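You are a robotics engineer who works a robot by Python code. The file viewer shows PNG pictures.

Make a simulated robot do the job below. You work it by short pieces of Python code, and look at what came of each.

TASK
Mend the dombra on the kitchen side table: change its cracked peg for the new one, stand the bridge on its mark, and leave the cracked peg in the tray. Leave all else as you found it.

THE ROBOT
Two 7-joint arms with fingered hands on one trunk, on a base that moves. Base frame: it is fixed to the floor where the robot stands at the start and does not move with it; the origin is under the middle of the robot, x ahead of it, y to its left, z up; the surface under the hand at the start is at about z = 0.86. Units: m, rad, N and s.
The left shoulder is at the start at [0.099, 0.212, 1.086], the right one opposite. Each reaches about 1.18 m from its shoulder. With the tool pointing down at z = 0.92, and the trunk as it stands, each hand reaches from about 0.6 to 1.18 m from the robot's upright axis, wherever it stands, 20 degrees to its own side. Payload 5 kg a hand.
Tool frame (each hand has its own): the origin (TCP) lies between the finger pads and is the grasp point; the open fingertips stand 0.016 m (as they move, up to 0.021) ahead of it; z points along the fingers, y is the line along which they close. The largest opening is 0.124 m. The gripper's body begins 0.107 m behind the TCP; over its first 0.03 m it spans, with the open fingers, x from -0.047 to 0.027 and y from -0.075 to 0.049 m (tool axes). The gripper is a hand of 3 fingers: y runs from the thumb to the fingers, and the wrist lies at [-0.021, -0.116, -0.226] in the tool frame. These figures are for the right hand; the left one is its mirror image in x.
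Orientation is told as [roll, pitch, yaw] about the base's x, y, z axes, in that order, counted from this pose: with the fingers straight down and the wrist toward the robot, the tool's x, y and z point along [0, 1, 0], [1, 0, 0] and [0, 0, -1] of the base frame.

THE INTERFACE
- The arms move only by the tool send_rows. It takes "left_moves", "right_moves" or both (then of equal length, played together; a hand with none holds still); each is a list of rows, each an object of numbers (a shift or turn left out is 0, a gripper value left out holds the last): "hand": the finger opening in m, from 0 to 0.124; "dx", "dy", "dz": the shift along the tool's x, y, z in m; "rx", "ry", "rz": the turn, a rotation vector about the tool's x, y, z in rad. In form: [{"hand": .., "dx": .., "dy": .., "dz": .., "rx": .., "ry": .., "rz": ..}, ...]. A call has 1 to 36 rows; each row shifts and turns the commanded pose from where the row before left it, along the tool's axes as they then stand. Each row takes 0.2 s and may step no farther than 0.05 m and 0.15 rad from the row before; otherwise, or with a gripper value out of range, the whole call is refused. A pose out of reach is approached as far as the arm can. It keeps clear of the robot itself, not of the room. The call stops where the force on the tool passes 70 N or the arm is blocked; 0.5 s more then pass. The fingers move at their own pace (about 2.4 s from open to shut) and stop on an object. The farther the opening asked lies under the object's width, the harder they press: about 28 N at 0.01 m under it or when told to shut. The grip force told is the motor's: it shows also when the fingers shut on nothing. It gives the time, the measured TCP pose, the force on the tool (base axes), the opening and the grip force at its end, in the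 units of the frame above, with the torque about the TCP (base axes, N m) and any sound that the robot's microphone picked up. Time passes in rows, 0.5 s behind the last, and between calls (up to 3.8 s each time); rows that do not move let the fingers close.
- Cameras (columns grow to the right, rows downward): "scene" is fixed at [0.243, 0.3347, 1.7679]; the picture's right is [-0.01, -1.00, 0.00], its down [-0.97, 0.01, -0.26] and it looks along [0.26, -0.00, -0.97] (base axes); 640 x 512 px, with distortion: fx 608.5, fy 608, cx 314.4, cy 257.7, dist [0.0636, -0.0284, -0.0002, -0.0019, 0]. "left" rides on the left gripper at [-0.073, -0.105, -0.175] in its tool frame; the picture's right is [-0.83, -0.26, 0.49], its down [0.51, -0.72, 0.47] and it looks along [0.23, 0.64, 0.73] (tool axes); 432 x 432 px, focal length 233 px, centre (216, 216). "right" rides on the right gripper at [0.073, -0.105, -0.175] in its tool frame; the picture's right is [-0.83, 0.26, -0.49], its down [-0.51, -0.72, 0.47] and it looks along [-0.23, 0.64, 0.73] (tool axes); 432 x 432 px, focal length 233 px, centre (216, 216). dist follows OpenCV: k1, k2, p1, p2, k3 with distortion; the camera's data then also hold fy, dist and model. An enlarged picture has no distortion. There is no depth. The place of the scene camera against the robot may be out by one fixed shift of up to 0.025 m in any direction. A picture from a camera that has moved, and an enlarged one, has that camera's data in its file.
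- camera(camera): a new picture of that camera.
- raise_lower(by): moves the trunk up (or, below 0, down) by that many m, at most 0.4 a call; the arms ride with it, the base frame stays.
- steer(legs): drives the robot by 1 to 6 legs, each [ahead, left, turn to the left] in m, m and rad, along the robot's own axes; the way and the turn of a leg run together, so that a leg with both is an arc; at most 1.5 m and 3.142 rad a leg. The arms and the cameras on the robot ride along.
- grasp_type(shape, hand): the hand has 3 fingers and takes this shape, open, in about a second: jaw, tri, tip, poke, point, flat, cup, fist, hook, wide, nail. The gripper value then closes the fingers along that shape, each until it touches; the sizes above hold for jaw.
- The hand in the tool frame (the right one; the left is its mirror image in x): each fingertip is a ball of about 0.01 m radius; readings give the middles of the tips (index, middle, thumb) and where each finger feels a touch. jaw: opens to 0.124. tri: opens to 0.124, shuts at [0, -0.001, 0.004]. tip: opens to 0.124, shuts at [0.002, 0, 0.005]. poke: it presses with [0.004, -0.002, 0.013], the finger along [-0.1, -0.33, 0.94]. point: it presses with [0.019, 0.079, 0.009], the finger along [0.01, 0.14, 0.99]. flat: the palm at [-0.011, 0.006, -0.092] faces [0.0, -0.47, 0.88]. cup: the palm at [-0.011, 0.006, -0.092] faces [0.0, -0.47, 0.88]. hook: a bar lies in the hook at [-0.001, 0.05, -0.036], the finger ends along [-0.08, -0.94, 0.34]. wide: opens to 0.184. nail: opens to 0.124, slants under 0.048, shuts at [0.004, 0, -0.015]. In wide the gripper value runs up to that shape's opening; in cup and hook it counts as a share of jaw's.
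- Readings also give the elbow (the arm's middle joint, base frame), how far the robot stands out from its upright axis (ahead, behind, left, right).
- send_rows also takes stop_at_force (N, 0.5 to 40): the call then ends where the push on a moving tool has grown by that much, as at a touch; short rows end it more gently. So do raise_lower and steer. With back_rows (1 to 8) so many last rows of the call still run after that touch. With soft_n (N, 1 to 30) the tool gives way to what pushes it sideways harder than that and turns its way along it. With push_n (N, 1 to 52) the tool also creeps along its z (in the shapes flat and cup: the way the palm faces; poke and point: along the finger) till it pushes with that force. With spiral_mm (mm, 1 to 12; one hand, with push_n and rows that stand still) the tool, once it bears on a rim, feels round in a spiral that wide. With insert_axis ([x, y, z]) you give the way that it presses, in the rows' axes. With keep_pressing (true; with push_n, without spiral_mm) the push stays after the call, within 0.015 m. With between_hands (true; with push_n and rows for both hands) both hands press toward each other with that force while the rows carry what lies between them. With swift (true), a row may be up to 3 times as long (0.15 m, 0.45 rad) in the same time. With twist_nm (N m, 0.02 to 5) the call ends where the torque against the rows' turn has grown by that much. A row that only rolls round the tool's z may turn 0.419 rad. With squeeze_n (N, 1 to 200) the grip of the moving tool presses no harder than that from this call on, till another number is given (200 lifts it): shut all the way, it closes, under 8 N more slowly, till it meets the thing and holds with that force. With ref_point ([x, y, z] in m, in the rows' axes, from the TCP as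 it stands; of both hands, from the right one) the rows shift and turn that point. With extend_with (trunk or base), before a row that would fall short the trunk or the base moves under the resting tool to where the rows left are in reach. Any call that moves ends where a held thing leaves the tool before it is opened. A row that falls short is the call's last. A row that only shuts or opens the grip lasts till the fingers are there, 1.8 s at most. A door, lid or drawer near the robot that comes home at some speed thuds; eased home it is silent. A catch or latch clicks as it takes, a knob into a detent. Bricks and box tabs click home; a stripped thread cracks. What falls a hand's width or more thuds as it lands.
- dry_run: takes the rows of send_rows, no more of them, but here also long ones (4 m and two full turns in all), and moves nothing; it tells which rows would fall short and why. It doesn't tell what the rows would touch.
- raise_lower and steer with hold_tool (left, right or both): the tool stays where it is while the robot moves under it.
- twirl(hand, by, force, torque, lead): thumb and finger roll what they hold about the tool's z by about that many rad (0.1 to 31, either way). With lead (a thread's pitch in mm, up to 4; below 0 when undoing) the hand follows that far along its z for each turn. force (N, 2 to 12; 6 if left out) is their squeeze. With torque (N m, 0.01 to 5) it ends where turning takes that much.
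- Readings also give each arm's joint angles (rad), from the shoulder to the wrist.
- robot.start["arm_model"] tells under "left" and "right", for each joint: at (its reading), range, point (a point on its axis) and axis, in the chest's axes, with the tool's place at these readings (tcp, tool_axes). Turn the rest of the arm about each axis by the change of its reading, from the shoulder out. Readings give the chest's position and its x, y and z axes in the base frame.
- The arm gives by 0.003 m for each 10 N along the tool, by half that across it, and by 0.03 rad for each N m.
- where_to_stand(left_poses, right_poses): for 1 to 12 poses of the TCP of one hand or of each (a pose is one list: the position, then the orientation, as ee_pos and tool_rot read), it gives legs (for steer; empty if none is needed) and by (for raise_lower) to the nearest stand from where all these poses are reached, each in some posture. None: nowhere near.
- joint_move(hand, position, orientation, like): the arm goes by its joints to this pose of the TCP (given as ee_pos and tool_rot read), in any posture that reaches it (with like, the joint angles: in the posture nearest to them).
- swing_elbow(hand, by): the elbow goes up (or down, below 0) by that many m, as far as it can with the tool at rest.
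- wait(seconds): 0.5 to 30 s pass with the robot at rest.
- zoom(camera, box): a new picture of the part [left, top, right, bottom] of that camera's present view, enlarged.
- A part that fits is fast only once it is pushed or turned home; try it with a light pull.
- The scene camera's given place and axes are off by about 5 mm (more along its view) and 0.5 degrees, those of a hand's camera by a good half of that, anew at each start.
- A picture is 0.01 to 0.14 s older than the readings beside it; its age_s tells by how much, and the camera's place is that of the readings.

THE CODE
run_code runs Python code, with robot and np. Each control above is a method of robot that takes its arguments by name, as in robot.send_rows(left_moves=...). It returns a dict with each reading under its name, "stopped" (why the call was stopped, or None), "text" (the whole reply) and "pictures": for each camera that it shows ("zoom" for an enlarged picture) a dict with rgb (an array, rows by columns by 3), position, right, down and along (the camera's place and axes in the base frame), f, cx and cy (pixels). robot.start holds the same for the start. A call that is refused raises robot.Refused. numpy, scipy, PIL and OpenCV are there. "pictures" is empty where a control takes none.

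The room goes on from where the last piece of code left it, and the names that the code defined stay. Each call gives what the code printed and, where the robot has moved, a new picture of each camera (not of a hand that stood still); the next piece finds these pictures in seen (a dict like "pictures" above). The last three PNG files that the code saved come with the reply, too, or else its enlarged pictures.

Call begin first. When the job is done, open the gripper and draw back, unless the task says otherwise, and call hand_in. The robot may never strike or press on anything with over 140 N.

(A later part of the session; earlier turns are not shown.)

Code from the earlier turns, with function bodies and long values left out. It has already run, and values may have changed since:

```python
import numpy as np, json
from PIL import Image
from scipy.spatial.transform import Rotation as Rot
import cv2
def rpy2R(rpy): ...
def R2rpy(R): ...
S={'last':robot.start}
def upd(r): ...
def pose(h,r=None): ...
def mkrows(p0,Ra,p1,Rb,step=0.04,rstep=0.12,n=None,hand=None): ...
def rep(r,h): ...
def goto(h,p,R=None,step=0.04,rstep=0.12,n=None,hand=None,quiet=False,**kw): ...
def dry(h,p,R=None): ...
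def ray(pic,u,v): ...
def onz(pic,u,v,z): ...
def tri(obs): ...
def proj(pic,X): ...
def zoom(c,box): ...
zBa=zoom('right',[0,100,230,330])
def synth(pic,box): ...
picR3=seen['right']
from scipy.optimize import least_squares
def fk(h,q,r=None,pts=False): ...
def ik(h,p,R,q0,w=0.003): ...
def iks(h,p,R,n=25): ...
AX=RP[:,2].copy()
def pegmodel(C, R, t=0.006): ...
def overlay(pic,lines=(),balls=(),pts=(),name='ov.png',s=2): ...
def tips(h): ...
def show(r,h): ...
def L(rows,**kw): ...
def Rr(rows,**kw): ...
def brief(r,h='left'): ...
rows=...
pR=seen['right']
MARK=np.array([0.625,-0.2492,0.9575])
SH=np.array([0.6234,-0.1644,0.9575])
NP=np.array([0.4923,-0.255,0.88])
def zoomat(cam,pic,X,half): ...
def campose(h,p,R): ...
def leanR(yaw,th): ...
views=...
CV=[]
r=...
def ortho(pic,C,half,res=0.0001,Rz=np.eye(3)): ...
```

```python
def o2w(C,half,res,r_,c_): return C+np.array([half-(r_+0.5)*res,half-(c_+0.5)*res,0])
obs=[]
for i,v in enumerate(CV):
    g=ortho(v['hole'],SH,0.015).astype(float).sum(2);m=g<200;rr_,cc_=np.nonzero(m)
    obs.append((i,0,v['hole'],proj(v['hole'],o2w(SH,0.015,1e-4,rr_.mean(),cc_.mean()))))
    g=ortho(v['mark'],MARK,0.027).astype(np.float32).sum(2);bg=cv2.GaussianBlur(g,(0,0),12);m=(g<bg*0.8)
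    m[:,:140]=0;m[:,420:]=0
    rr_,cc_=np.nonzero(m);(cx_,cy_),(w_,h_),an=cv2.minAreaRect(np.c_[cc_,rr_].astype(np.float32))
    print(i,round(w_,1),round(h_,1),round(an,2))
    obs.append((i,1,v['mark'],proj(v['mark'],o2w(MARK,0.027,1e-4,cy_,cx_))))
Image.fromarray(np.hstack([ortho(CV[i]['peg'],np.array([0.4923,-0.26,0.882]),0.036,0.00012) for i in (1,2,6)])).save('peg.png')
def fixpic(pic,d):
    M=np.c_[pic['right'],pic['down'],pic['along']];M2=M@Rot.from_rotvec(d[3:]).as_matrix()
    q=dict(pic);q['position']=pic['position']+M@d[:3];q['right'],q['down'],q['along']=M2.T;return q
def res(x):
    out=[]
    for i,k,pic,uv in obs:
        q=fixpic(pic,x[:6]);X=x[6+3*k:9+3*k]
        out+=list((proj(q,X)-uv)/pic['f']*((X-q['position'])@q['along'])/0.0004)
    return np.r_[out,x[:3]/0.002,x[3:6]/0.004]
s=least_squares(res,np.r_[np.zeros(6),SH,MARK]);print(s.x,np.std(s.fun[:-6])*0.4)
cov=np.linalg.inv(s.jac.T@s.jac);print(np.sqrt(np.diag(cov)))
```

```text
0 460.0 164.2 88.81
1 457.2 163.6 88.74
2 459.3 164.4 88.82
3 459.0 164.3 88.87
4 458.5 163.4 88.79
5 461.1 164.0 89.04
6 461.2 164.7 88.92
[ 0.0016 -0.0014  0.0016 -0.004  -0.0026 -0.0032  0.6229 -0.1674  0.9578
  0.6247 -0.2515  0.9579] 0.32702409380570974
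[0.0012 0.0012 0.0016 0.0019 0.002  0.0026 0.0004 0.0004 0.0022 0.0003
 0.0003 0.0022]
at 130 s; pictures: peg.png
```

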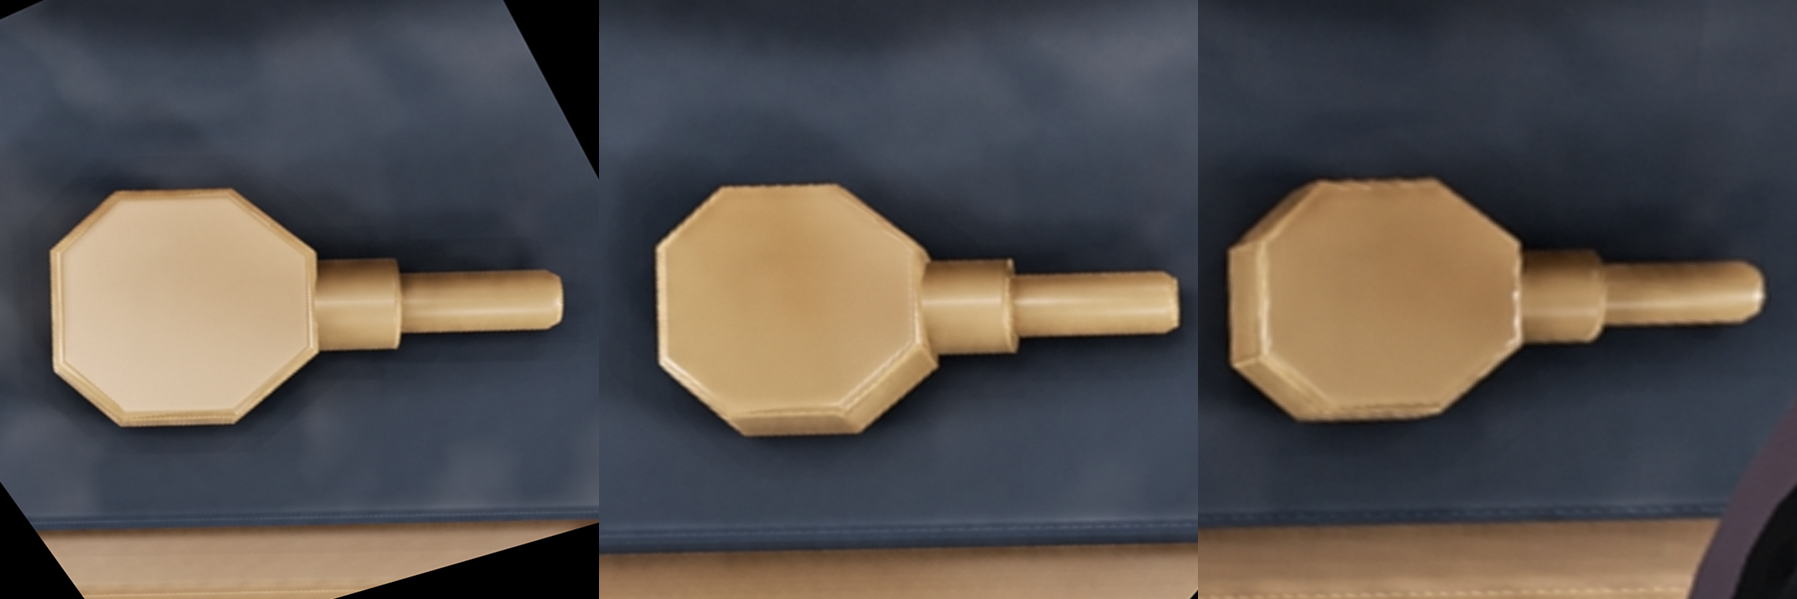

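```python
DR=s.x[:6].copy(); MARK=s.x[9:12].copy(); SH=s.x[6:9].copy()
Cq=np.array([0.4923,-0.26,0.882])
def trio(lst):
    ob=[]
    for i,(cc,rr) in lst:
        pic=CV[i]['peg'];uv=proj(pic,o2w(Cq,0.036,0.00012,rr,cc));ob.append((fixpic(pic,DR),*uv))
    return tri(ob)
print('top centre',trio([(1,(182.3,304.3)),(2,(185.4,298)),(6,(188.1,295.3))]))
print('tip',trio([(1,(560,299)),(2,(1175-599,302)),(6,(1755-1198,292))]))
print('collar end',trio([(1,(397,303)),(2,(1011-599,306)),(6,(1594-1198,296))]))
def gripR(a,phi=np.radians(43),th=np.radians(45),n=np.array([0,0,1.])):
    a=np.array(a,float);a/=np.linalg.norm(a);l=np.cross(n,a)
    c=np.cos(phi)*l-np.sin(phi)*a;u=-np.sin(phi)*l-np.cos(phi)*a
    zt=-(np.sin(th)*u+np.cos(th)*n);return np.c_[np.cross(c,zt),c,zt]
Rg=gripR([0.02,-1,0]);Ri=gripR(AX);print(Rg,R2rpy(Rg),R2rpy(Ri))
print('pick');o=iks('right',[0.492,-0.247,0.885],Rg)
print('insert');o=iks('right',[0.56,0.39,0.95],Ri)
```

```text
top centre (array([ 0.4925, -0.2474,  0.8835]), [0.0002, 0.0005, 0.0004])
tip (array([ 0.4935, -0.2936,  0.8785]), [0.0003, 0.0004, 0.0004])
collar end (array([ 0.4929, -0.2738,  0.8792]), [0.0004, 0.0004, 0.0004])
[[-0.4925  0.7176  0.4925]
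 [ 0.5074  0.6965 -0.5074]
 [-0.7071 -0.     -0.7071]] [-0.7854  0.      0.7705] [-0.7854  0.      2.3413]
pick
[-0.31  2.22  0.75  2.27 -2.59  0.99 -2.41] margin 0.24 elbow [ 0.1205 -0.5775  1.2495]
[-0.42  2.16  0.88  2.27  0.57 -1.04  0.64] margin 0.24 elbow [ 0.1177 -0.5928  1.2146]
[ 1.81  1.06 -1.2   2.27  0.55 -1.31  0.18] margin 0.24 elbow [ 0.1033 -0.6125  1.0011]
[ 2.25  1.09 -1.7   2.27 -2.56  1.19 -2.77] margin 0.24 elbow [ 0.1095 -0.6181  1.0973]
[ 1.17  0.59 -0.34  2.27 -2.78  1.62  2.72] margin 0.08 elbow [ 0.0918 -0.4689  0.7605]
insert
[ 2.11  0.01 -1.34  1.2  -1.29  0.88  1.56] margin 0.41 elbow [ 0.3329 -0.1801  1.0524]
[ 2.01 -0.02 -1.18  1.2   1.69 -0.98 -1.55] margin 0.38 elbow [ 0.3271 -0.1673  1.0121]
[ 2.69 -0.14 -2.29  1.2  -2.76 -0.56 -2.48] margin 0.1 elbow [ 0.2819 -0.117   1.2879]
at 130 s; pictures: none, as the robot has not moved
```

```python
NPC=np.array([0.4925,-0.2474,0.8775]);NPA=np.array([0.0217,-1,0]);NPA/=np.linalg.norm(NPA)
Rg=gripR(NPA)
r=upd(robot.grasp_type(shape='tip',hand='right'))
r=Rr([{'hand':0.048},{}])
r=goto('right',[0.42,-0.2,1.2],[0,0,0.0])
q,e,mg=ik('right',np.array([0.44,-0.2,1.2]),Rg,np.array([1.81,1.06,-1.2,2.27,0.55,-1.31,0.18]));print(q,e,mg)
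q0=np.array(S['last']['right_joint angles'])
for s_ in np.linspace(0,1,9):
    p,Rt,P=fk('right',q0+(q-q0)*s_,pts=True);print(p,'cam',p+Rt@np.array([0.073,-0.105,-0.175]),'wrist',P[5],'elb',P[3])
```

```text
t 133.5 stop: None
  pos [0.4983, -0.1995, 1.1612] F [-0.9, -0.1, -0.4] T [-0.01, 0.0, 0.01] w 0.0452 g 0.0
   {"right joints allow a turn about the tool's z of": [0.873, -1.222], 'stops so far': 1, 'right_mean force': [0.06, 0.03, 0.15], 'right_fingertips': [[-0.0005, 0.0329, 0.0047], [-0.013, -0.0044, -0.0571], [-0.0001, -0.0356, 0.0032]]}
t 135.1 stopped None
   right ee_pos [0.4232, -0.2004, 1.2001]
   right tool_rot [0.005, 0.002, -0.002]
   right force [0.2, 0.2, 0.0]
   right wrist_torque [-0.02, 0.0, 0.01]
   right width 0.0449
   right gripper_force 0.1
   right joint angles [2.691, 0.948, -1.381, 1.984, -1.625, 1.665, -2.11]
   right elbow [0.1271, -0.5783, 1.2391]
[ 2.4608  0.9033 -1.1429  2.1716  1.1432 -1.6601  0.113 ] 2.5955603179272495e-05 0.34169296606856037
[ 0.4228 -0.2001  1.2001] cam [ 0.3186 -0.1275  1.3758] wrist [ 0.3077 -0.2221  1.4259] elb [ 0.1244 -0.5793  1.2385]
[ 0.3731 -0.0568  1.2328] cam [ 0.3002 -0.1077  1.4305] wrist [ 0.3021 -0.2147  1.4192] elb [ 0.1298 -0.5778  1.2325]
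[0.3155 0.0325 1.3313] cam [ 0.307  -0.1248  1.4802] wrist [ 0.2962 -0.2078  1.4126] elb [ 0.1351 -0.5762  1.2263]
[0.3026 0.0481 1.4539] cam [ 0.3406 -0.1618  1.4924] wrist [ 0.2901 -0.2015  1.4061] elb [ 0.1403 -0.5746  1.2199]
[0.3531 0.0061 1.5382] cam [ 0.3763 -0.1924  1.4544] wrist [ 0.2838 -0.1957  1.3996] elb [ 0.1452 -0.573   1.2132]
[ 0.4392 -0.0587  1.5388] cam [ 0.384  -0.2005  1.3844] wrist [ 0.2772 -0.1903  1.3932] elb [ 0.15   -0.5715  1.2064]
[ 0.5065 -0.1175  1.4529] cam [ 0.3526 -0.1877  1.3175] wrist [ 0.2705 -0.1855  1.3869] elb [ 0.1546 -0.5699  1.1994]
[ 0.5099 -0.1615  1.3206] cam [ 0.2971 -0.1662  1.2796] wrist [ 0.2635 -0.1812  1.3807] elb [ 0.1591 -0.5684  1.1922]
[ 0.44 -0.2   1.2 ] cam [ 0.2424 -0.1477  1.2721] wrist [ 0.2564 -0.1774  1.3746] elb [ 0.1633 -0.5669  1.1848]
at 135 s; pictures: scene, right
```

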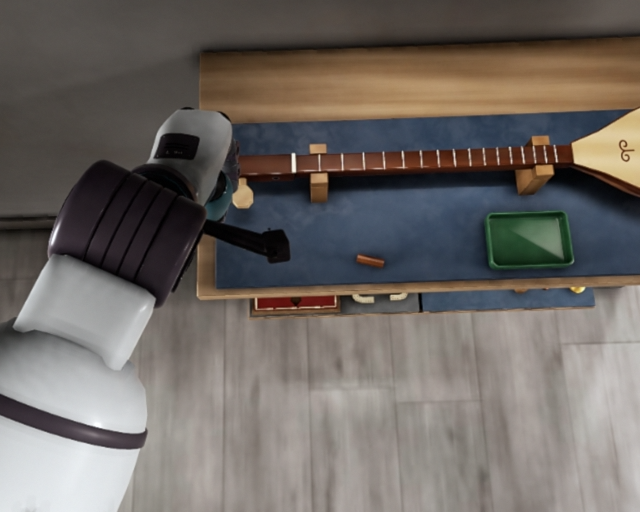

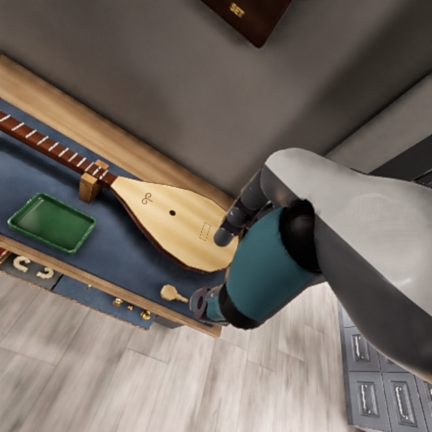

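```python
try:
    r=upd(robot.joint_move(hand='right',position=[0.44,-0.2,1.2],orientation=[float(x) for x in R2rpy(Rg)],like=[float(x) for x in q]));rep(r,'right')
except robot.Refused as e: print('refused',e)
```

```text
t 141.4 stopped None
   right ee_pos [0.441, -0.2008, 1.2002]
   right tool_rot [-0.787, -0.007, 0.774]
   right force [0.3, 0.2, 0.3]
   right wrist_torque [0.0, 0.03, -0.02]
   right width 0.0449
   right gripper_force 0.1
   right joint angles [2.642, 0.942, -1.363, 2.176, 1.194, -1.539, 0.166]
   right elbow [0.1316, -0.5795, 1.2276]
at 141 s; pictures: scene, right
```

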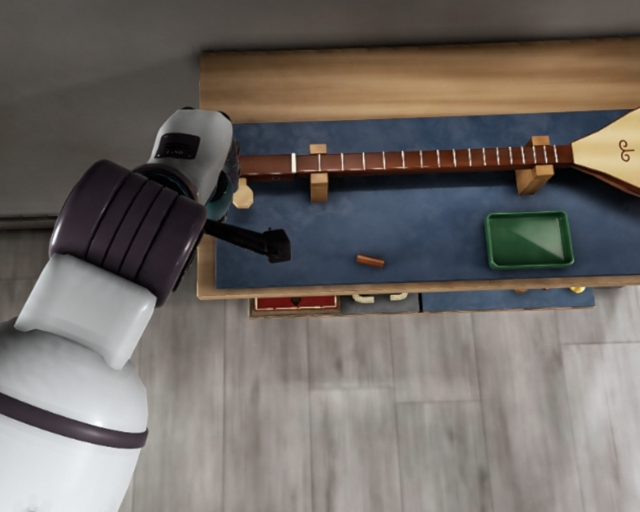

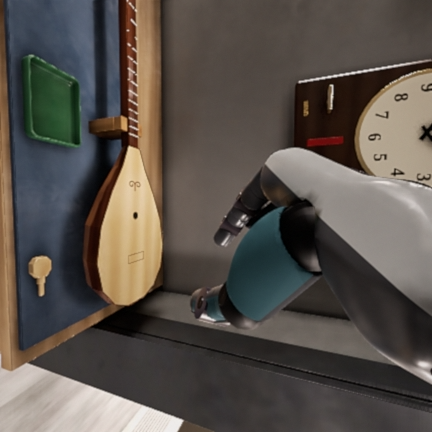

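```python
MID=np.array([0.4925,-0.2474,0.8825]);TOFF=np.array([-0.0005,-0.001,0.004])
PG=MID-Rg@TOFF
dry('right',PG+[-0.05,0,0.04],Rg)
dry('left',[0.60,0.06,1.10],[0,0,-1.0])
r=goto('right',PG+[-0.06,0,0.12],Rg,quiet=True)
r=goto('right',PG+[-0.045,0,0.03],Rg,step=0.015,stop_at_force=4)
```

```text
every row is in reach
right fingertips at the last pose, as now bent (base frame): [[0.465, -0.223, 0.921], [0.414, -0.225, 0.974], [0.415, -0.271, 0.922]]
every row is in reach
left fingertips at the last pose, as now bent (base frame): [[0.596, 0.041, 1.097], [0.616, 0.054, 1.098], [0.592, 0.07, 1.099]]
t 147.3 stopped None
   right ee_pos [0.4461, -0.2473, 0.9135]
   right tool_rot [-0.781, 0.001, 0.771]
   right force [1.0, 0.2, -0.5]
   right wrist_torque [-0.01, 0.02, 0.03]
   right width 0.0449
   right gripper_force 0.0
   right joint angles [2.243, 1.138, -1.614, 2.386, 0.637, -1.281, 0.356]
   right elbow [0.0885, -0.6302, 1.0939]
at 147 s; pictures: scene, right
```

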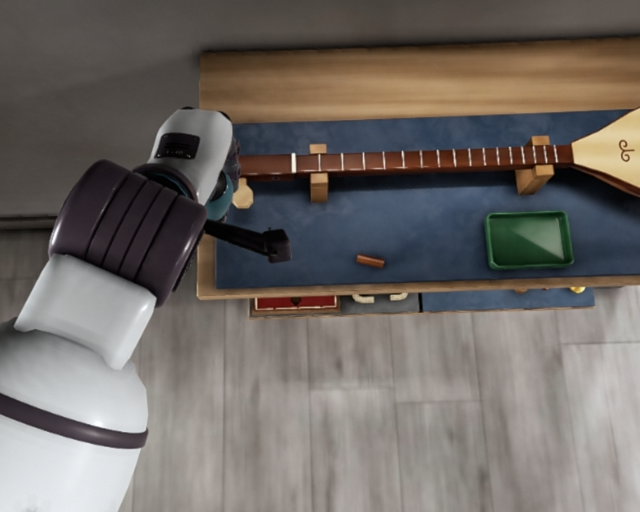

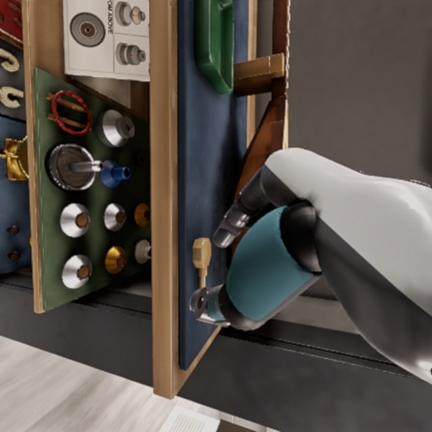

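```python
zr_side=zoom('right',[165,215,245,295])
r=goto('left',[0.60,0.06,1.10],[0,0,-1.0],step=0.03,rstep=0.08)
pl=robot.camera(camera='left')['pictures']['left']
zl=zoomat('left',pl,np.array([0.48,-0.24,0.92]),60)
```

```text
t 150.6 stopped None
   left ee_pos [0.5977, 0.0582, 1.0998]
   left tool_rot [0.001, 0.0, -1.006]
   left force [0.1, -1.0, 0.2]
   left wrist_torque [0.0, -0.02, -0.01]
   left width 0.0074
   left gripper_force 11.9
   left joint angles [-0.346, 2.559, 1.141, 1.447, 2.25, -0.942, -0.312]
   left elbow [0.2097, 0.4475, 1.3065]
at 151 s; pictures: scene, left, 224_zoom.png, 227_zoom.png
```

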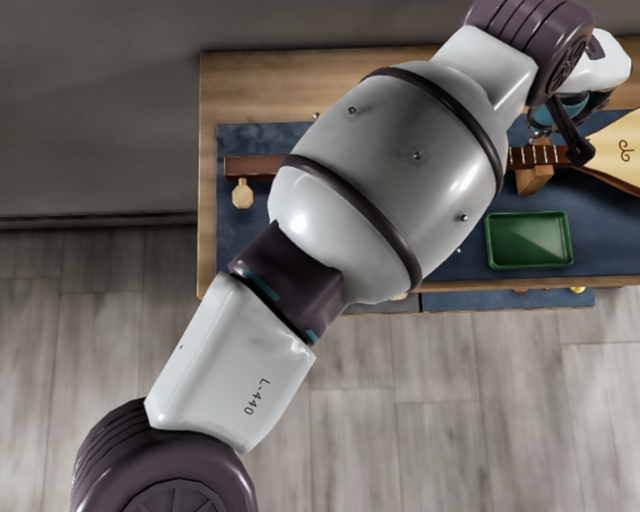

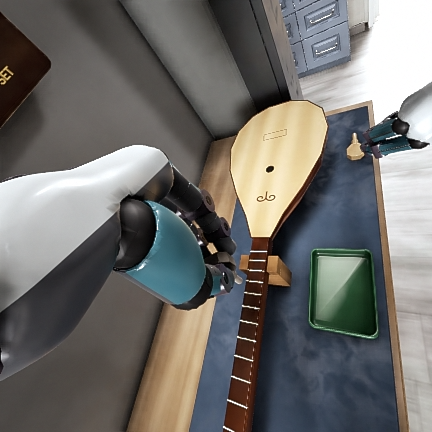

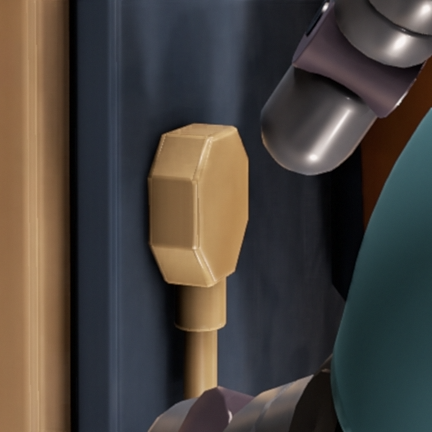

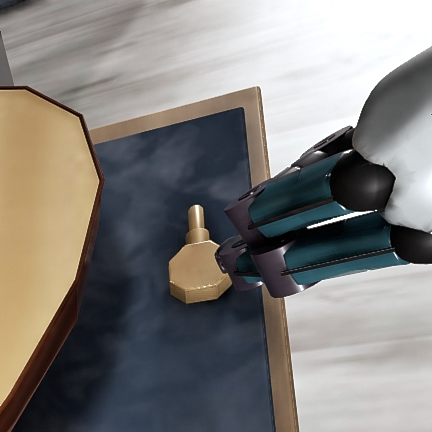

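```python
def pegR(a,n=np.array([0,0,1.])):
    a=np.array(a,float);a/=np.linalg.norm(a);l=np.cross(n,a);l/=np.linalg.norm(l);return np.c_[l,np.cross(a,l),a]
def pegmodel(C,R,t=0.0045):
    o=[(0.007,-0.016),(0.014,-0.0077),(0.014,0.0062),(0.0055,0.016),(-0.0055,0.016),(-0.014,0.0062),(-0.014,-0.0077),(-0.007,-0.016)]
    L_=[]
    for s_ in (-t,t):
        pts=[C+R@np.array([x,s_,z_]) for x,z_ in o];L_+=[(pts[i],pts[(i+1)%8]) for i in range(8)]
    for rad,z_ in [(0.0055,0.026),(0.0035,0.0455)]:
        pts=[C+R@np.array([rad*np.cos(w),rad*np.sin(w),z_]) for w in np.linspace(0,2*np.pi,17)];L_+=[(pts[i],pts[i+1]) for i in range(16)]
    return L_
overlay(fixpic(zr_side,DR),pegmodel(NPC,pegR(NPA)),tips('right'),name='ov1.png')
r=goto('right',PG+[-0.02,0,0.022],Rg,step=0.008,stop_at_force=3,quiet=True);show(r,'right')
r=goto('right',PG+[0,0,0.02],Rg,step=0.005,stop_at_force=3,quiet=True);show(r,'right')
r=upd(robot.wait(seconds=0.5))
zl=zoomat('left',pl,np.array([0.49,-0.245,0.90]),45)
zr=zoom('right',[165,215,255,305])
overlay(fixpic(zr,DR),pegmodel(NPC,pegR(NPA)),tips('right'),name='ov2.png')
overlay(zl,pegmodel(NPC,pegR(NPA)),tips('right'),name='ov3.png')
```

```text
t 152.3 stop: None
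  pos [0.4731, -0.2433, 0.9077] F [0.8, -0.5, -0.2] T [0.0, 0.01, 0.03] w 0.0449 g 0.1
   {"right joints allow a turn about the tool's z of": [1.047, -4.014], 'stops so far': 1, 'right_fingertips': [[-0.0002, 0.0341, 0.0048], [-0.0131, -0.0039, -0.057], [-0.0001, -0.0356, 0.0032]]}
t 153.6 stop: None
  pos [0.4899, -0.2457, 0.906] F [0.0, -0.5, 0.0] T [0.03, 0.03, -0.02] w 0.0449 g 0.0
   {"right joints allow a turn about the tool's z of": [1.222, -3.84], 'stops so far': 1, 'right_fingertips': [[-0.0002, 0.0341, 0.0048], [-0.0131, -0.0039, -0.057], [-0.0001, -0.0356, 0.0032]]}
at 154 s; pictures: scene, right, ov1.png, ov2.png, ov3.png
```

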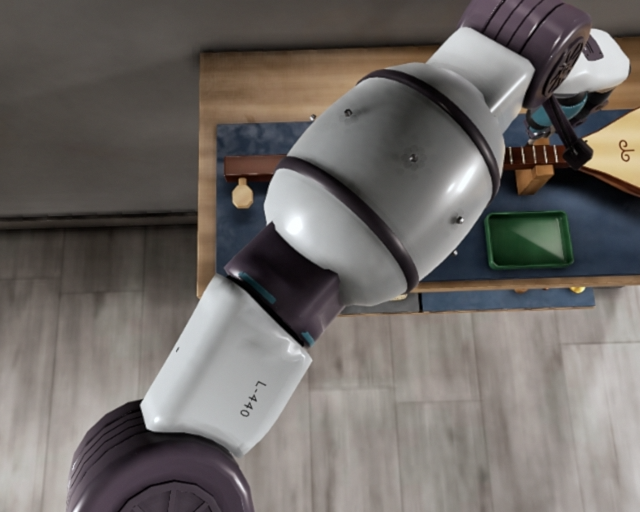

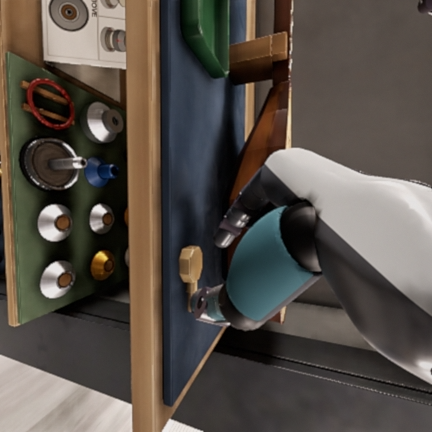

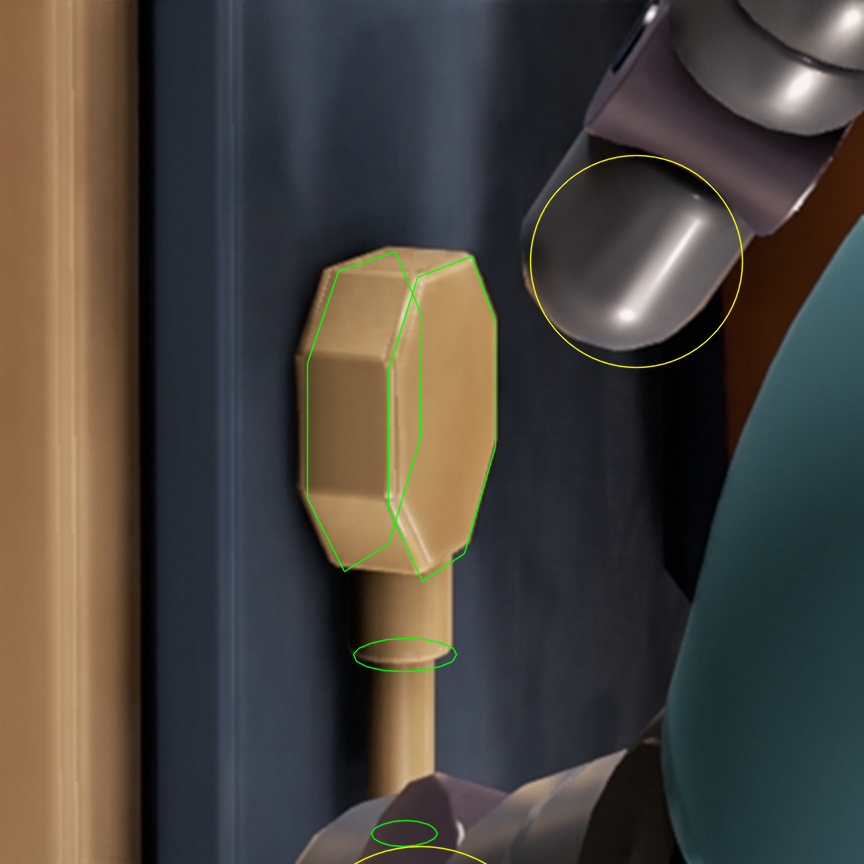

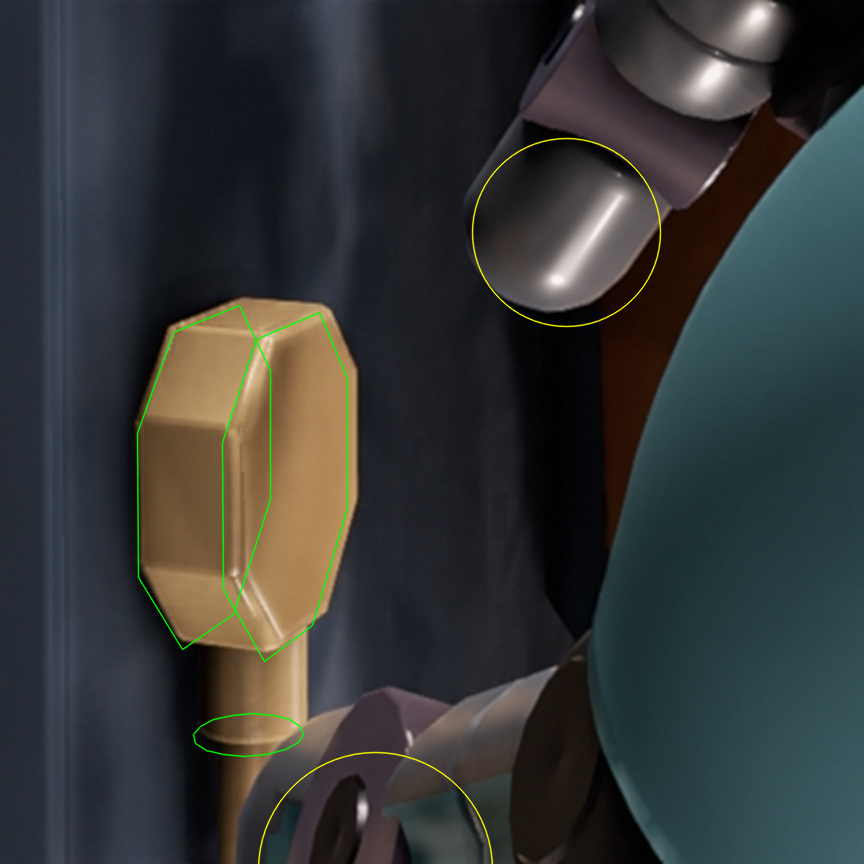

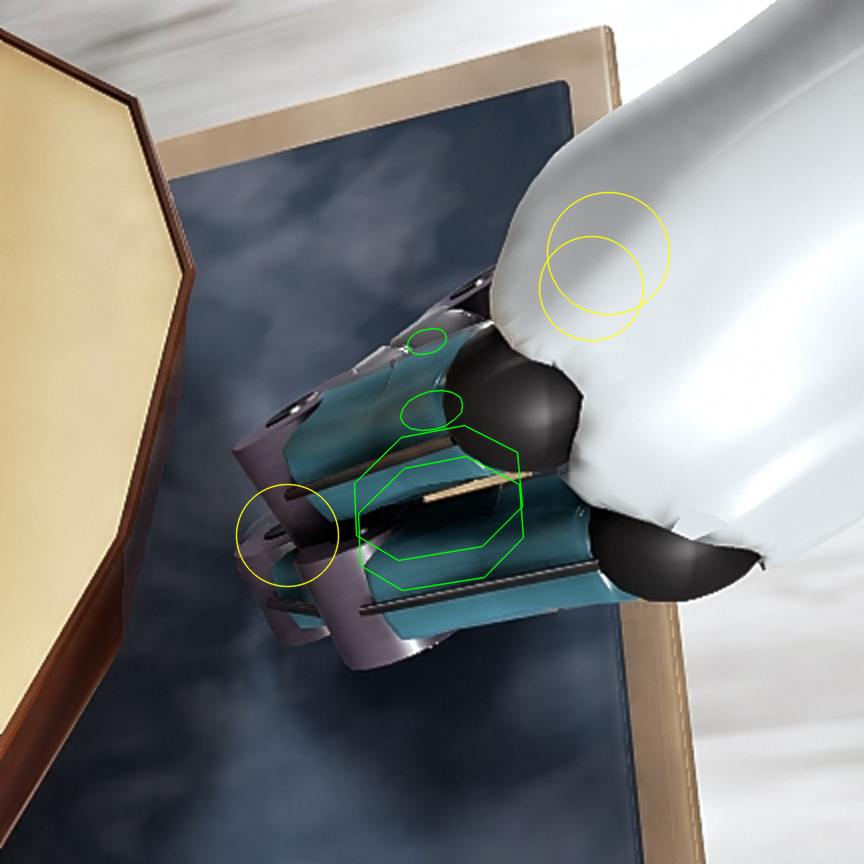

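```python
PG=PG+[0,0.0007,0]
r=goto('right',PG+[0,0,0.004],Rg,step=0.004,stop_at_force=2.5,quiet=True);brief(r,'right')
r=upd(robot.wait(seconds=0.5));brief(r,'right')
def wmove(h,d,n=1,pad=2,**kw):
    p,R=pose(h);t=R.T@np.array(d,float)/n
    rows=[dict(dx=float(t[0]),dy=float(t[1]),dz=float(t[2])) for i in range(n)]+[{} for i in range(pad)]
    r=upd(robot.send_rows(**{h+'_moves':rows},**kw));brief(r,h);return r
if not r['stopped']:
  for i in range(8):
    r=wmove('right',[0,0,-0.001],stop_at_force=2.5)
    if r['stopped'] or r.get('right_touch') or r['right_mean force'][2]>1.0: break
show(r,'right')
zr=zoom('right',[165,215,255,305])
overlay(fixpic(zr,DR),pegmodel(NPC,pegR(NPA)),tips('right'),name='ov2.png')
zl=zoomat('left',pl,np.array([0.49,-0.245,0.90]),45)
overlay(zl,[],tips('right'),name='ov3.png',s=1)
print(tips('right'))
```

```text
155.5 None [ 0.4901 -0.2424  0.8879] F [-0.1, -0.5, 0.7] T [0.01, -0.01, -0.01] w 0.0449 g 0.1 {}
156.0 None [ 0.4902 -0.2423  0.8879] F [0.1, -0.25, 0.26] T [-0.05, 0.0, 0.04] w 0.0449 g 0.0 {}
156.7 None [ 0.4919 -0.2424  0.8876] F [0.0, 0.05, 0.02] T [0.02, 0.0, 0.02] w 0.0449 g 0.0 {}
157.8 None [ 0.4909 -0.2429  0.8848] F [-0.32, 0.26, 1.36] T [-0.01, -0.08, 0.01] w 0.048 g 0.1 {}
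t 157.8 stop: None
  pos [0.4909, -0.2429, 0.8848] F [-0.2, -0.3, 1.3] T [-0.01, -0.08, 0.01] w 0.048 g 0.1
   {"right joints allow a turn about the tool's z of": [1.222, -3.84], 'stops so far': 1, 'right_mean force': [-0.32, 0.26, 1.36], 'right_fingertips': [[-0.0002, 0.0341, 0.0048], [-0.0131, -0.0039, -0.057], [0.0002, -0.036, 0.0026]], 'right_touch': [[0.0035, 0.0365, 0.0165], None, None]}
[array([ 0.5178, -0.2217,  0.8815]), array([ 0.4666, -0.2233,  0.9344]), array([ 0.4662, -0.2692,  0.8829])]
at 158 s; pictures: scene, right, ov2.png, ov3.png
```

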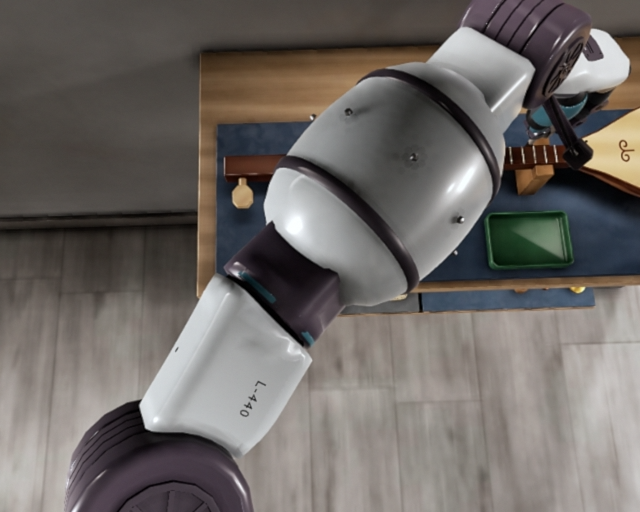

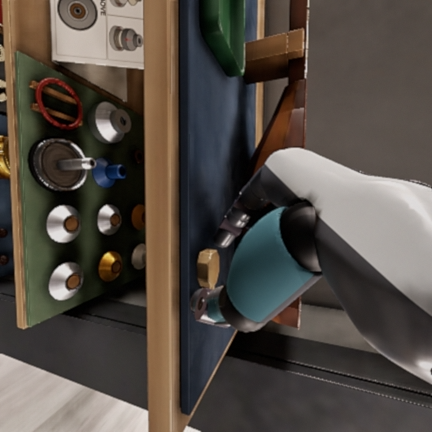

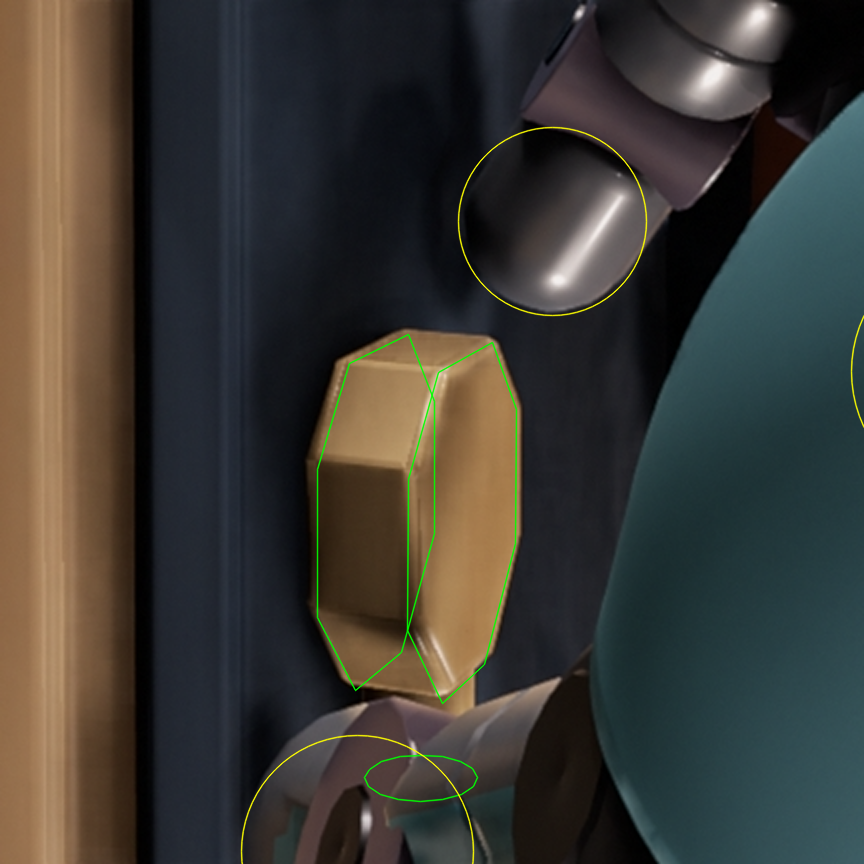

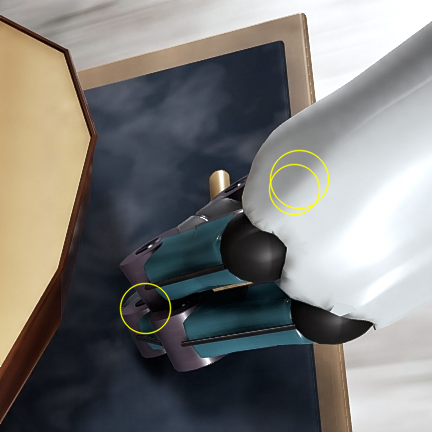

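```python
r=wmove('right',[0.0006,-0.0008,-0.0003])
r=Rr([{'hand':0.0}]+[{}]*5,squeeze_n=7)
r=upd(robot.wait(seconds=0.6));show(r,'right')
p,R=pose('right');print([None if t is None else p+R@np.array(t) for t in r['right_touch']],tips('right'))
zr=zoom('right',[165,215,255,305])
overlay(fixpic(zr,DR),pegmodel(NPC,pegR(NPA)),tips('right'),name='ov2.png')
```

```text
158.8 None [ 0.4921 -0.2432  0.8872] F [-0.13, 1.12, 2.15] T [0.05, -0.06, -0.01] w 0.0448 g 6.1 {}
t 160.2 stop: None
  pos [0.4917, -0.2429, 0.8868] F [0.6, 2.4, 4.6] T [0.05, -0.14, 0.01] w 0.0288 g 6.8
   {"right joints allow a turn about the tool's z of": [1.222, -3.84], 'stops so far': 1, 'right_mean force': [1.07, 1.36, 3.79], 'right_fingertips': [[0.0013, 0.0249, 0.0047], [-0.0124, -0.0019, -0.0712], [-0.0006, -0.0224, 0.0031]], 'right_touch': [[0.0018, 0.0225, 0.0092], None, [-0.0002, -0.0129, 0.0047]]}
t 160.8 stop: None
  pos [0.4917, -0.243, 0.8868] F [0.9, 2.0, 3.9] T [0.08, -0.1, 0.01] w 0.0284 g 6.8
   {'stops so far': 1, 'right_mean force': [1.18, 1.66, 3.85], 'right_fingertips': [[0.0013, 0.0242, 0.0055], [-0.0124, -0.0019, -0.0712], [-0.0006, -0.0224, 0.0031]], 'right_touch': [[0.003, 0.0213, 0.0099], None, [0.0002, -0.0132, 0.0045]]}
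[array([ 0.5104, -0.2317,  0.8777]), None, array([ 0.4843, -0.2544,  0.8835])] [array([ 0.5111, -0.2283,  0.882 ]), array([ 0.4614, -0.2145,  0.946 ]), array([ 0.4774, -0.2605,  0.885 ])]
at 161 s; pictures: scene, right, ov2.png
```

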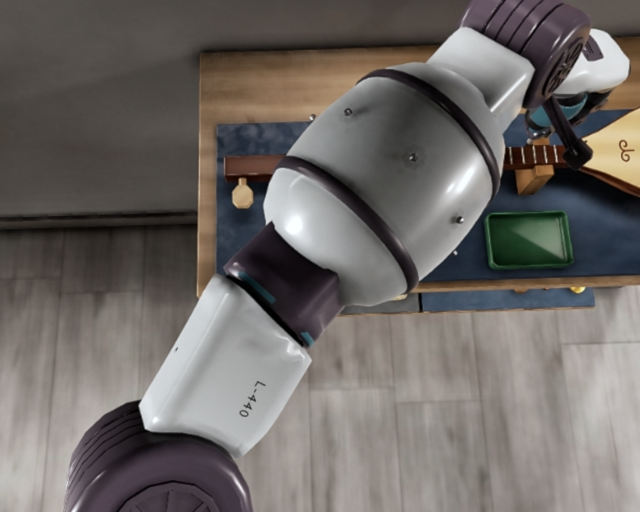

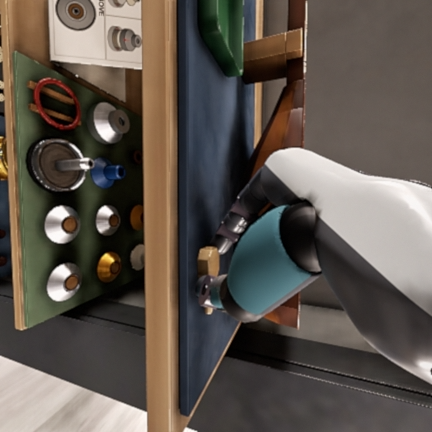

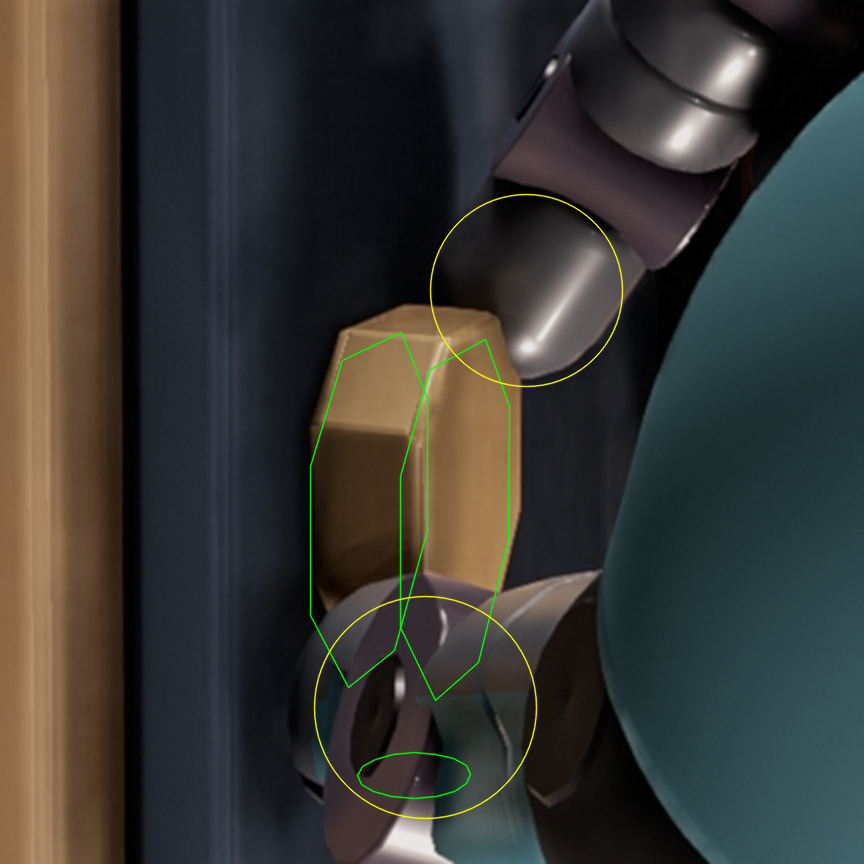

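```python
r=Rr([{'hand':0.040}]+[{}]*3)
p,R=pose('right');cdir=Rg[:,1];nn=np.array([0,0,1.])
dR=Rot.from_rotvec(0.05*np.cross(cdir,nn)).as_matrix()
Rg2=dR@Rg
NPC2=NPC+cdir*0.003
PG2=np.array([NPC2[0],NPC2[1],0.8835])-Rg2@np.array([0.0003,0.0,0.004])
r=goto('right',PG2+[0,0,0.002],Rg2,n=3,quiet=True,stop_at_force=4);show(r,'right')
r=upd(robot.wait(seconds=0.5));print(tips('right'),r['right_mean force'],r.get('right_touch'))
for i in range(5):
    r=wmove('right',[0,0,-0.001],stop_at_force=3);print(tips('right')[0::2],r.get('right_touch'))
    if r['stopped'] or r['right_mean force'][2]>1.5: break
zr=zoom('right',[165,215,255,305])
overlay(fixpic(zr,DR),pegmodel(NPC2,pegR(NPA)),tips('right'),name='ov2.png')
```

```text
t 163.3 stop: None
  pos [0.4917, -0.243, 0.8868] F [0.2, 0.1, 0.3] T [0.01, 0.02, -0.02] w 0.04 g 0.1
   {"right joints allow a turn about the tool's z of": [1.222, -3.84], 'stops so far': 1, 'right_mean force': [0.0, 0.09, 0.22], 'right_fingertips': [[0.0012, 0.03, 0.0054], [-0.012, -0.0041, -0.0575], [0.0002, -0.031, 0.0033]]}
t 164.4 stop: None
  pos [0.4929, -0.2437, 0.8895] F [-0.6, 0.2, -1.0] T [0.02, 0.0, -0.03] w 0.0402 g 0.2
   {"right joints allow a turn about the tool's z of": [1.222, -4.014], 'stops so far': 1, 'right_fingertips': [[0.0012, 0.03, 0.0054], [-0.0135, -0.0034, -0.0569], [0.0002, -0.031, 0.0033]]}
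[array([ 0.5165, -0.2248,  0.8859]), array([ 0.4676, -0.2259,  0.939 ]), array([ 0.4724, -0.267 ,  0.8855])] [0.16, 0.29, -0.04] None
166.0 None [ 0.4925 -0.2434  0.8891] F [0.0, 0.57, 1.78] T [-0.08, 0.08, -0.04] w 0.0377 g 0.0 {}
[array([ 0.5161, -0.2244,  0.8856]), array([ 0.4737, -0.2669,  0.8858])] [None, None, [0.0041, -0.0346, 0.0173]]
at 166 s; pictures: scene, right, ov2.png
```

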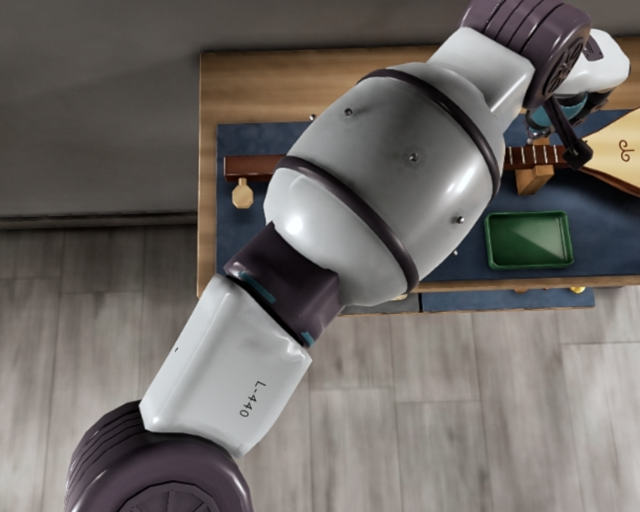

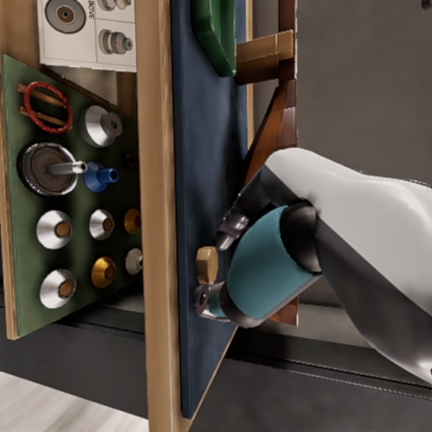

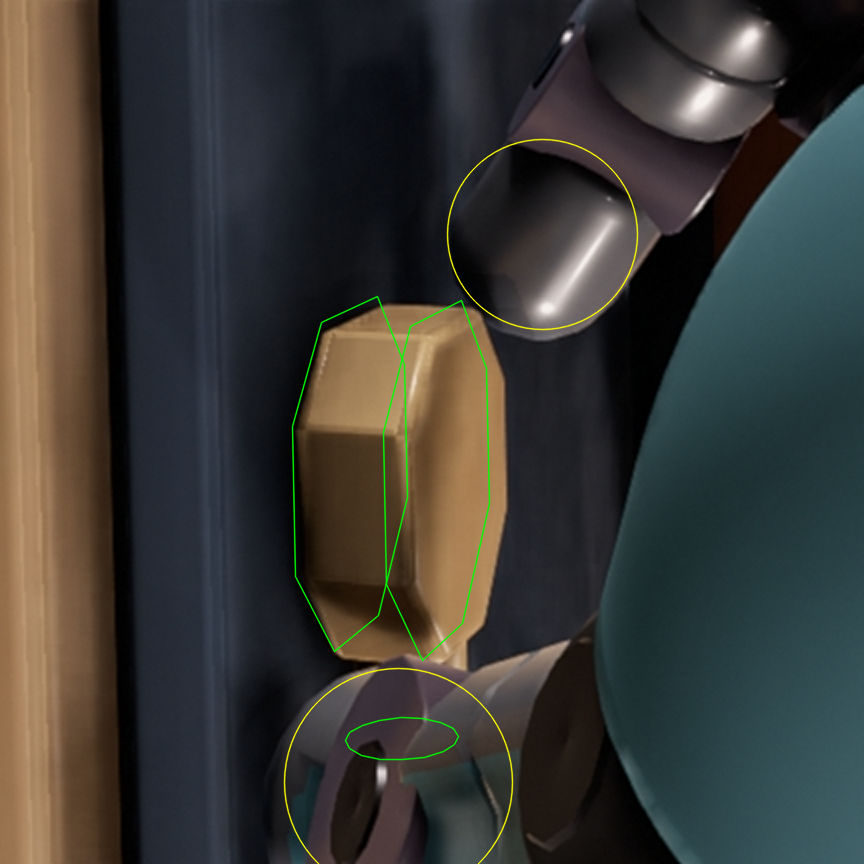

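```python
PG3=np.array([0.4930,-0.2428,0.8875])
r=goto('right',PG3+[0,0,0.001],Rg,n=3,quiet=True);r=upd(robot.wait(seconds=0.5));brief(r,'right');print(r.get('right_touch'))
for i in range(4):
    r=wmove('right',[0,0,-0.001],stop_at_force=4);print(tips('right')[0::2],r.get('right_touch'))
    if r['stopped'] or r['right_mean force'][2]>3.0: break
r=Rr([{'hand':0.0}]+[{}]*5,squeeze_n=12)
print(tips('right')[0::2])
zr0=zoom('right',[165,215,255,305])
r=wmove('right',[0,0,0.008],n=4);show(r,'right')
zr=zoom('right',[165,215,255,305])
```

```text
167.6 None [ 0.4943 -0.2421  0.8866] F [0.63, -0.45, 1.52] T [-0.04, 0.01, 0.02] w 0.04 g 0.0 {}
[None, None, [0.0051, -0.0359, 0.0167]]
168.4 None [ 0.4939 -0.2421  0.8863] F [0.49, -1.0, 3.82] T [-0.12, 0.02, 0.03] w 0.0402 g 0.2 {}
[array([ 0.5175, -0.2232,  0.8818]), array([ 0.4732, -0.2655,  0.8833])] [[0.0039, 0.0324, 0.0167], None, [0.0037, -0.0361, 0.0157]]
t 170.2 stop: None
  pos [0.4926, -0.2403, 0.888] F [3.2, 2.8, 5.0] T [0.1, -0.17, 0.02] w 0.0224 g 11.5
   {"right joints allow a turn about the tool's z of": [1.222, -4.014], 'stops so far': 1, 'right_mean force': [1.67, 0.95, 5.04], 'right_fingertips': [[0.0009, 0.0229, 0.0056], [-0.0133, -0.0046, -0.0627], [0.0001, -0.022, 0.0039]], 'right_touch': [[0.0032, 0.0183, 0.0095], None, [0.0001, -0.0144, 0.0044]]}
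[array([ 0.5114, -0.2267,  0.8837]), array([ 0.4788, -0.2576,  0.8849])]
171.6 None [ 0.4936 -0.2431  0.8921] F [0.06, 0.17, 0.1] T [0.05, -0.03, 0.01] w 0.0235 g 5.4 {}
t 171.6 stop: None
  pos [0.4936, -0.2431, 0.8921] F [0.4, -0.2, -0.6] T [0.05, -0.03, 0.01] w 0.0235 g 5.4
   {"right joints allow a turn about the tool's z of": [1.222, -3.84], 'stops so far': 1, 'right_mean force': [0.06, 0.17, 0.1], 'right_fingertips': [[0.0018, 0.0213, 0.0064], [-0.0134, -0.0023, -0.0693], [0.0012, -0.0237, 0.0049]], 'right_touch': [[0.0023, 0.0154, 0.0058], None, [0.0013, -0.0169, 0.0036]]}
at 172 s; pictures: scene, right, 257_zoom.png, 259_zoom.png
```

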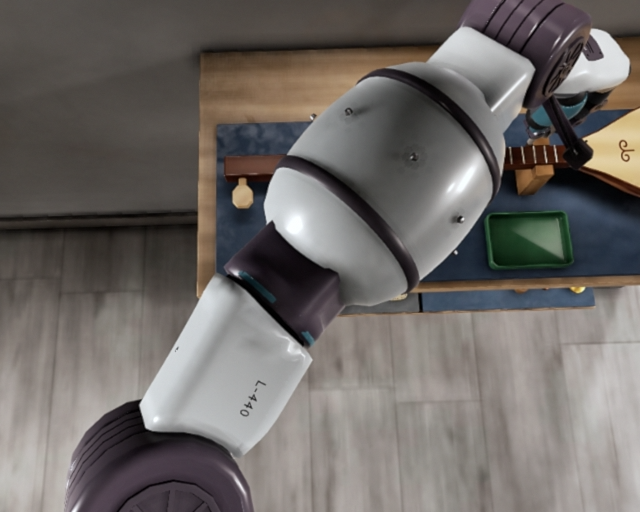

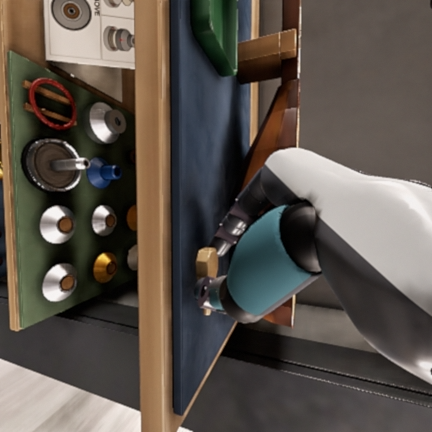

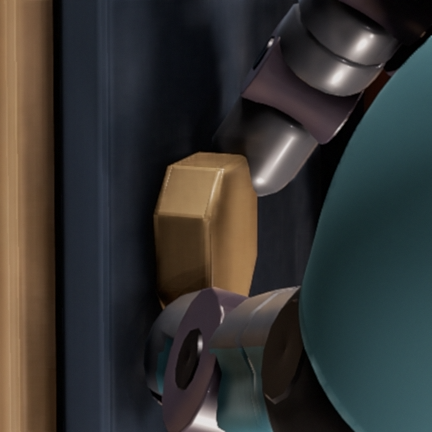

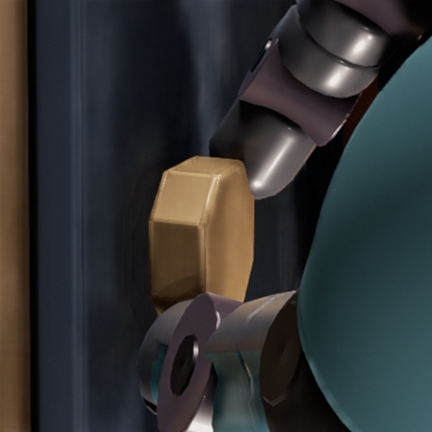

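```python
r=wmove('right',[-0.002,0,0.008],n=2);show(r,'right')
r=upd(robot.wait(seconds=2));show(r,'right')
zr=zoom('right',[165,225,255,325])
zl=zoomat('left',pl,np.array([0.49,-0.255,0.90]),45)
```

```text
172.4 None [ 0.4909 -0.2421  0.9002] F [-0.14, -0.01, -0.08] T [0.04, 0.0, 0.01] w 0.0235 g 5.0 {}
t 172.4 stop: None
  pos [0.4909, -0.2421, 0.9002] F [0.2, -0.1, -0.1] T [0.04, 0.0, 0.01] w 0.0235 g 5.0
   {"right joints allow a turn about the tool's z of": [1.222, -3.84], 'stops so far': 1, 'right_mean force': [-0.14, -0.01, -0.08], 'right_fingertips': [[0.0018, 0.0213, 0.0064], [-0.0134, -0.0023, -0.0693], [0.0012, -0.0237, 0.0049]], 'right_touch': [[0.0028, 0.0145, 0.0056], None, [0.0018, -0.0164, 0.0046]]}
t 174.4 stop: None
  pos [0.4909, -0.242, 0.9002] F [1.2, 0.5, -0.9] T [0.0, 0.01, 0.0] w 0.0235 g 5.3
   {'stops so far': 1, 'right_mean force': [-0.08, -0.14, -0.12], 'right_fingertips': [[0.0018, 0.0213, 0.0064], [-0.0134, -0.0023, -0.0693], [0.0012, -0.0237, 0.0049]], 'right_touch': [[0.0025, 0.015, 0.0057], None, [0.0018, -0.0153, 0.0039]]}
at 174 s; pictures: scene, right, 263_zoom.png, 264_zoom.png
```

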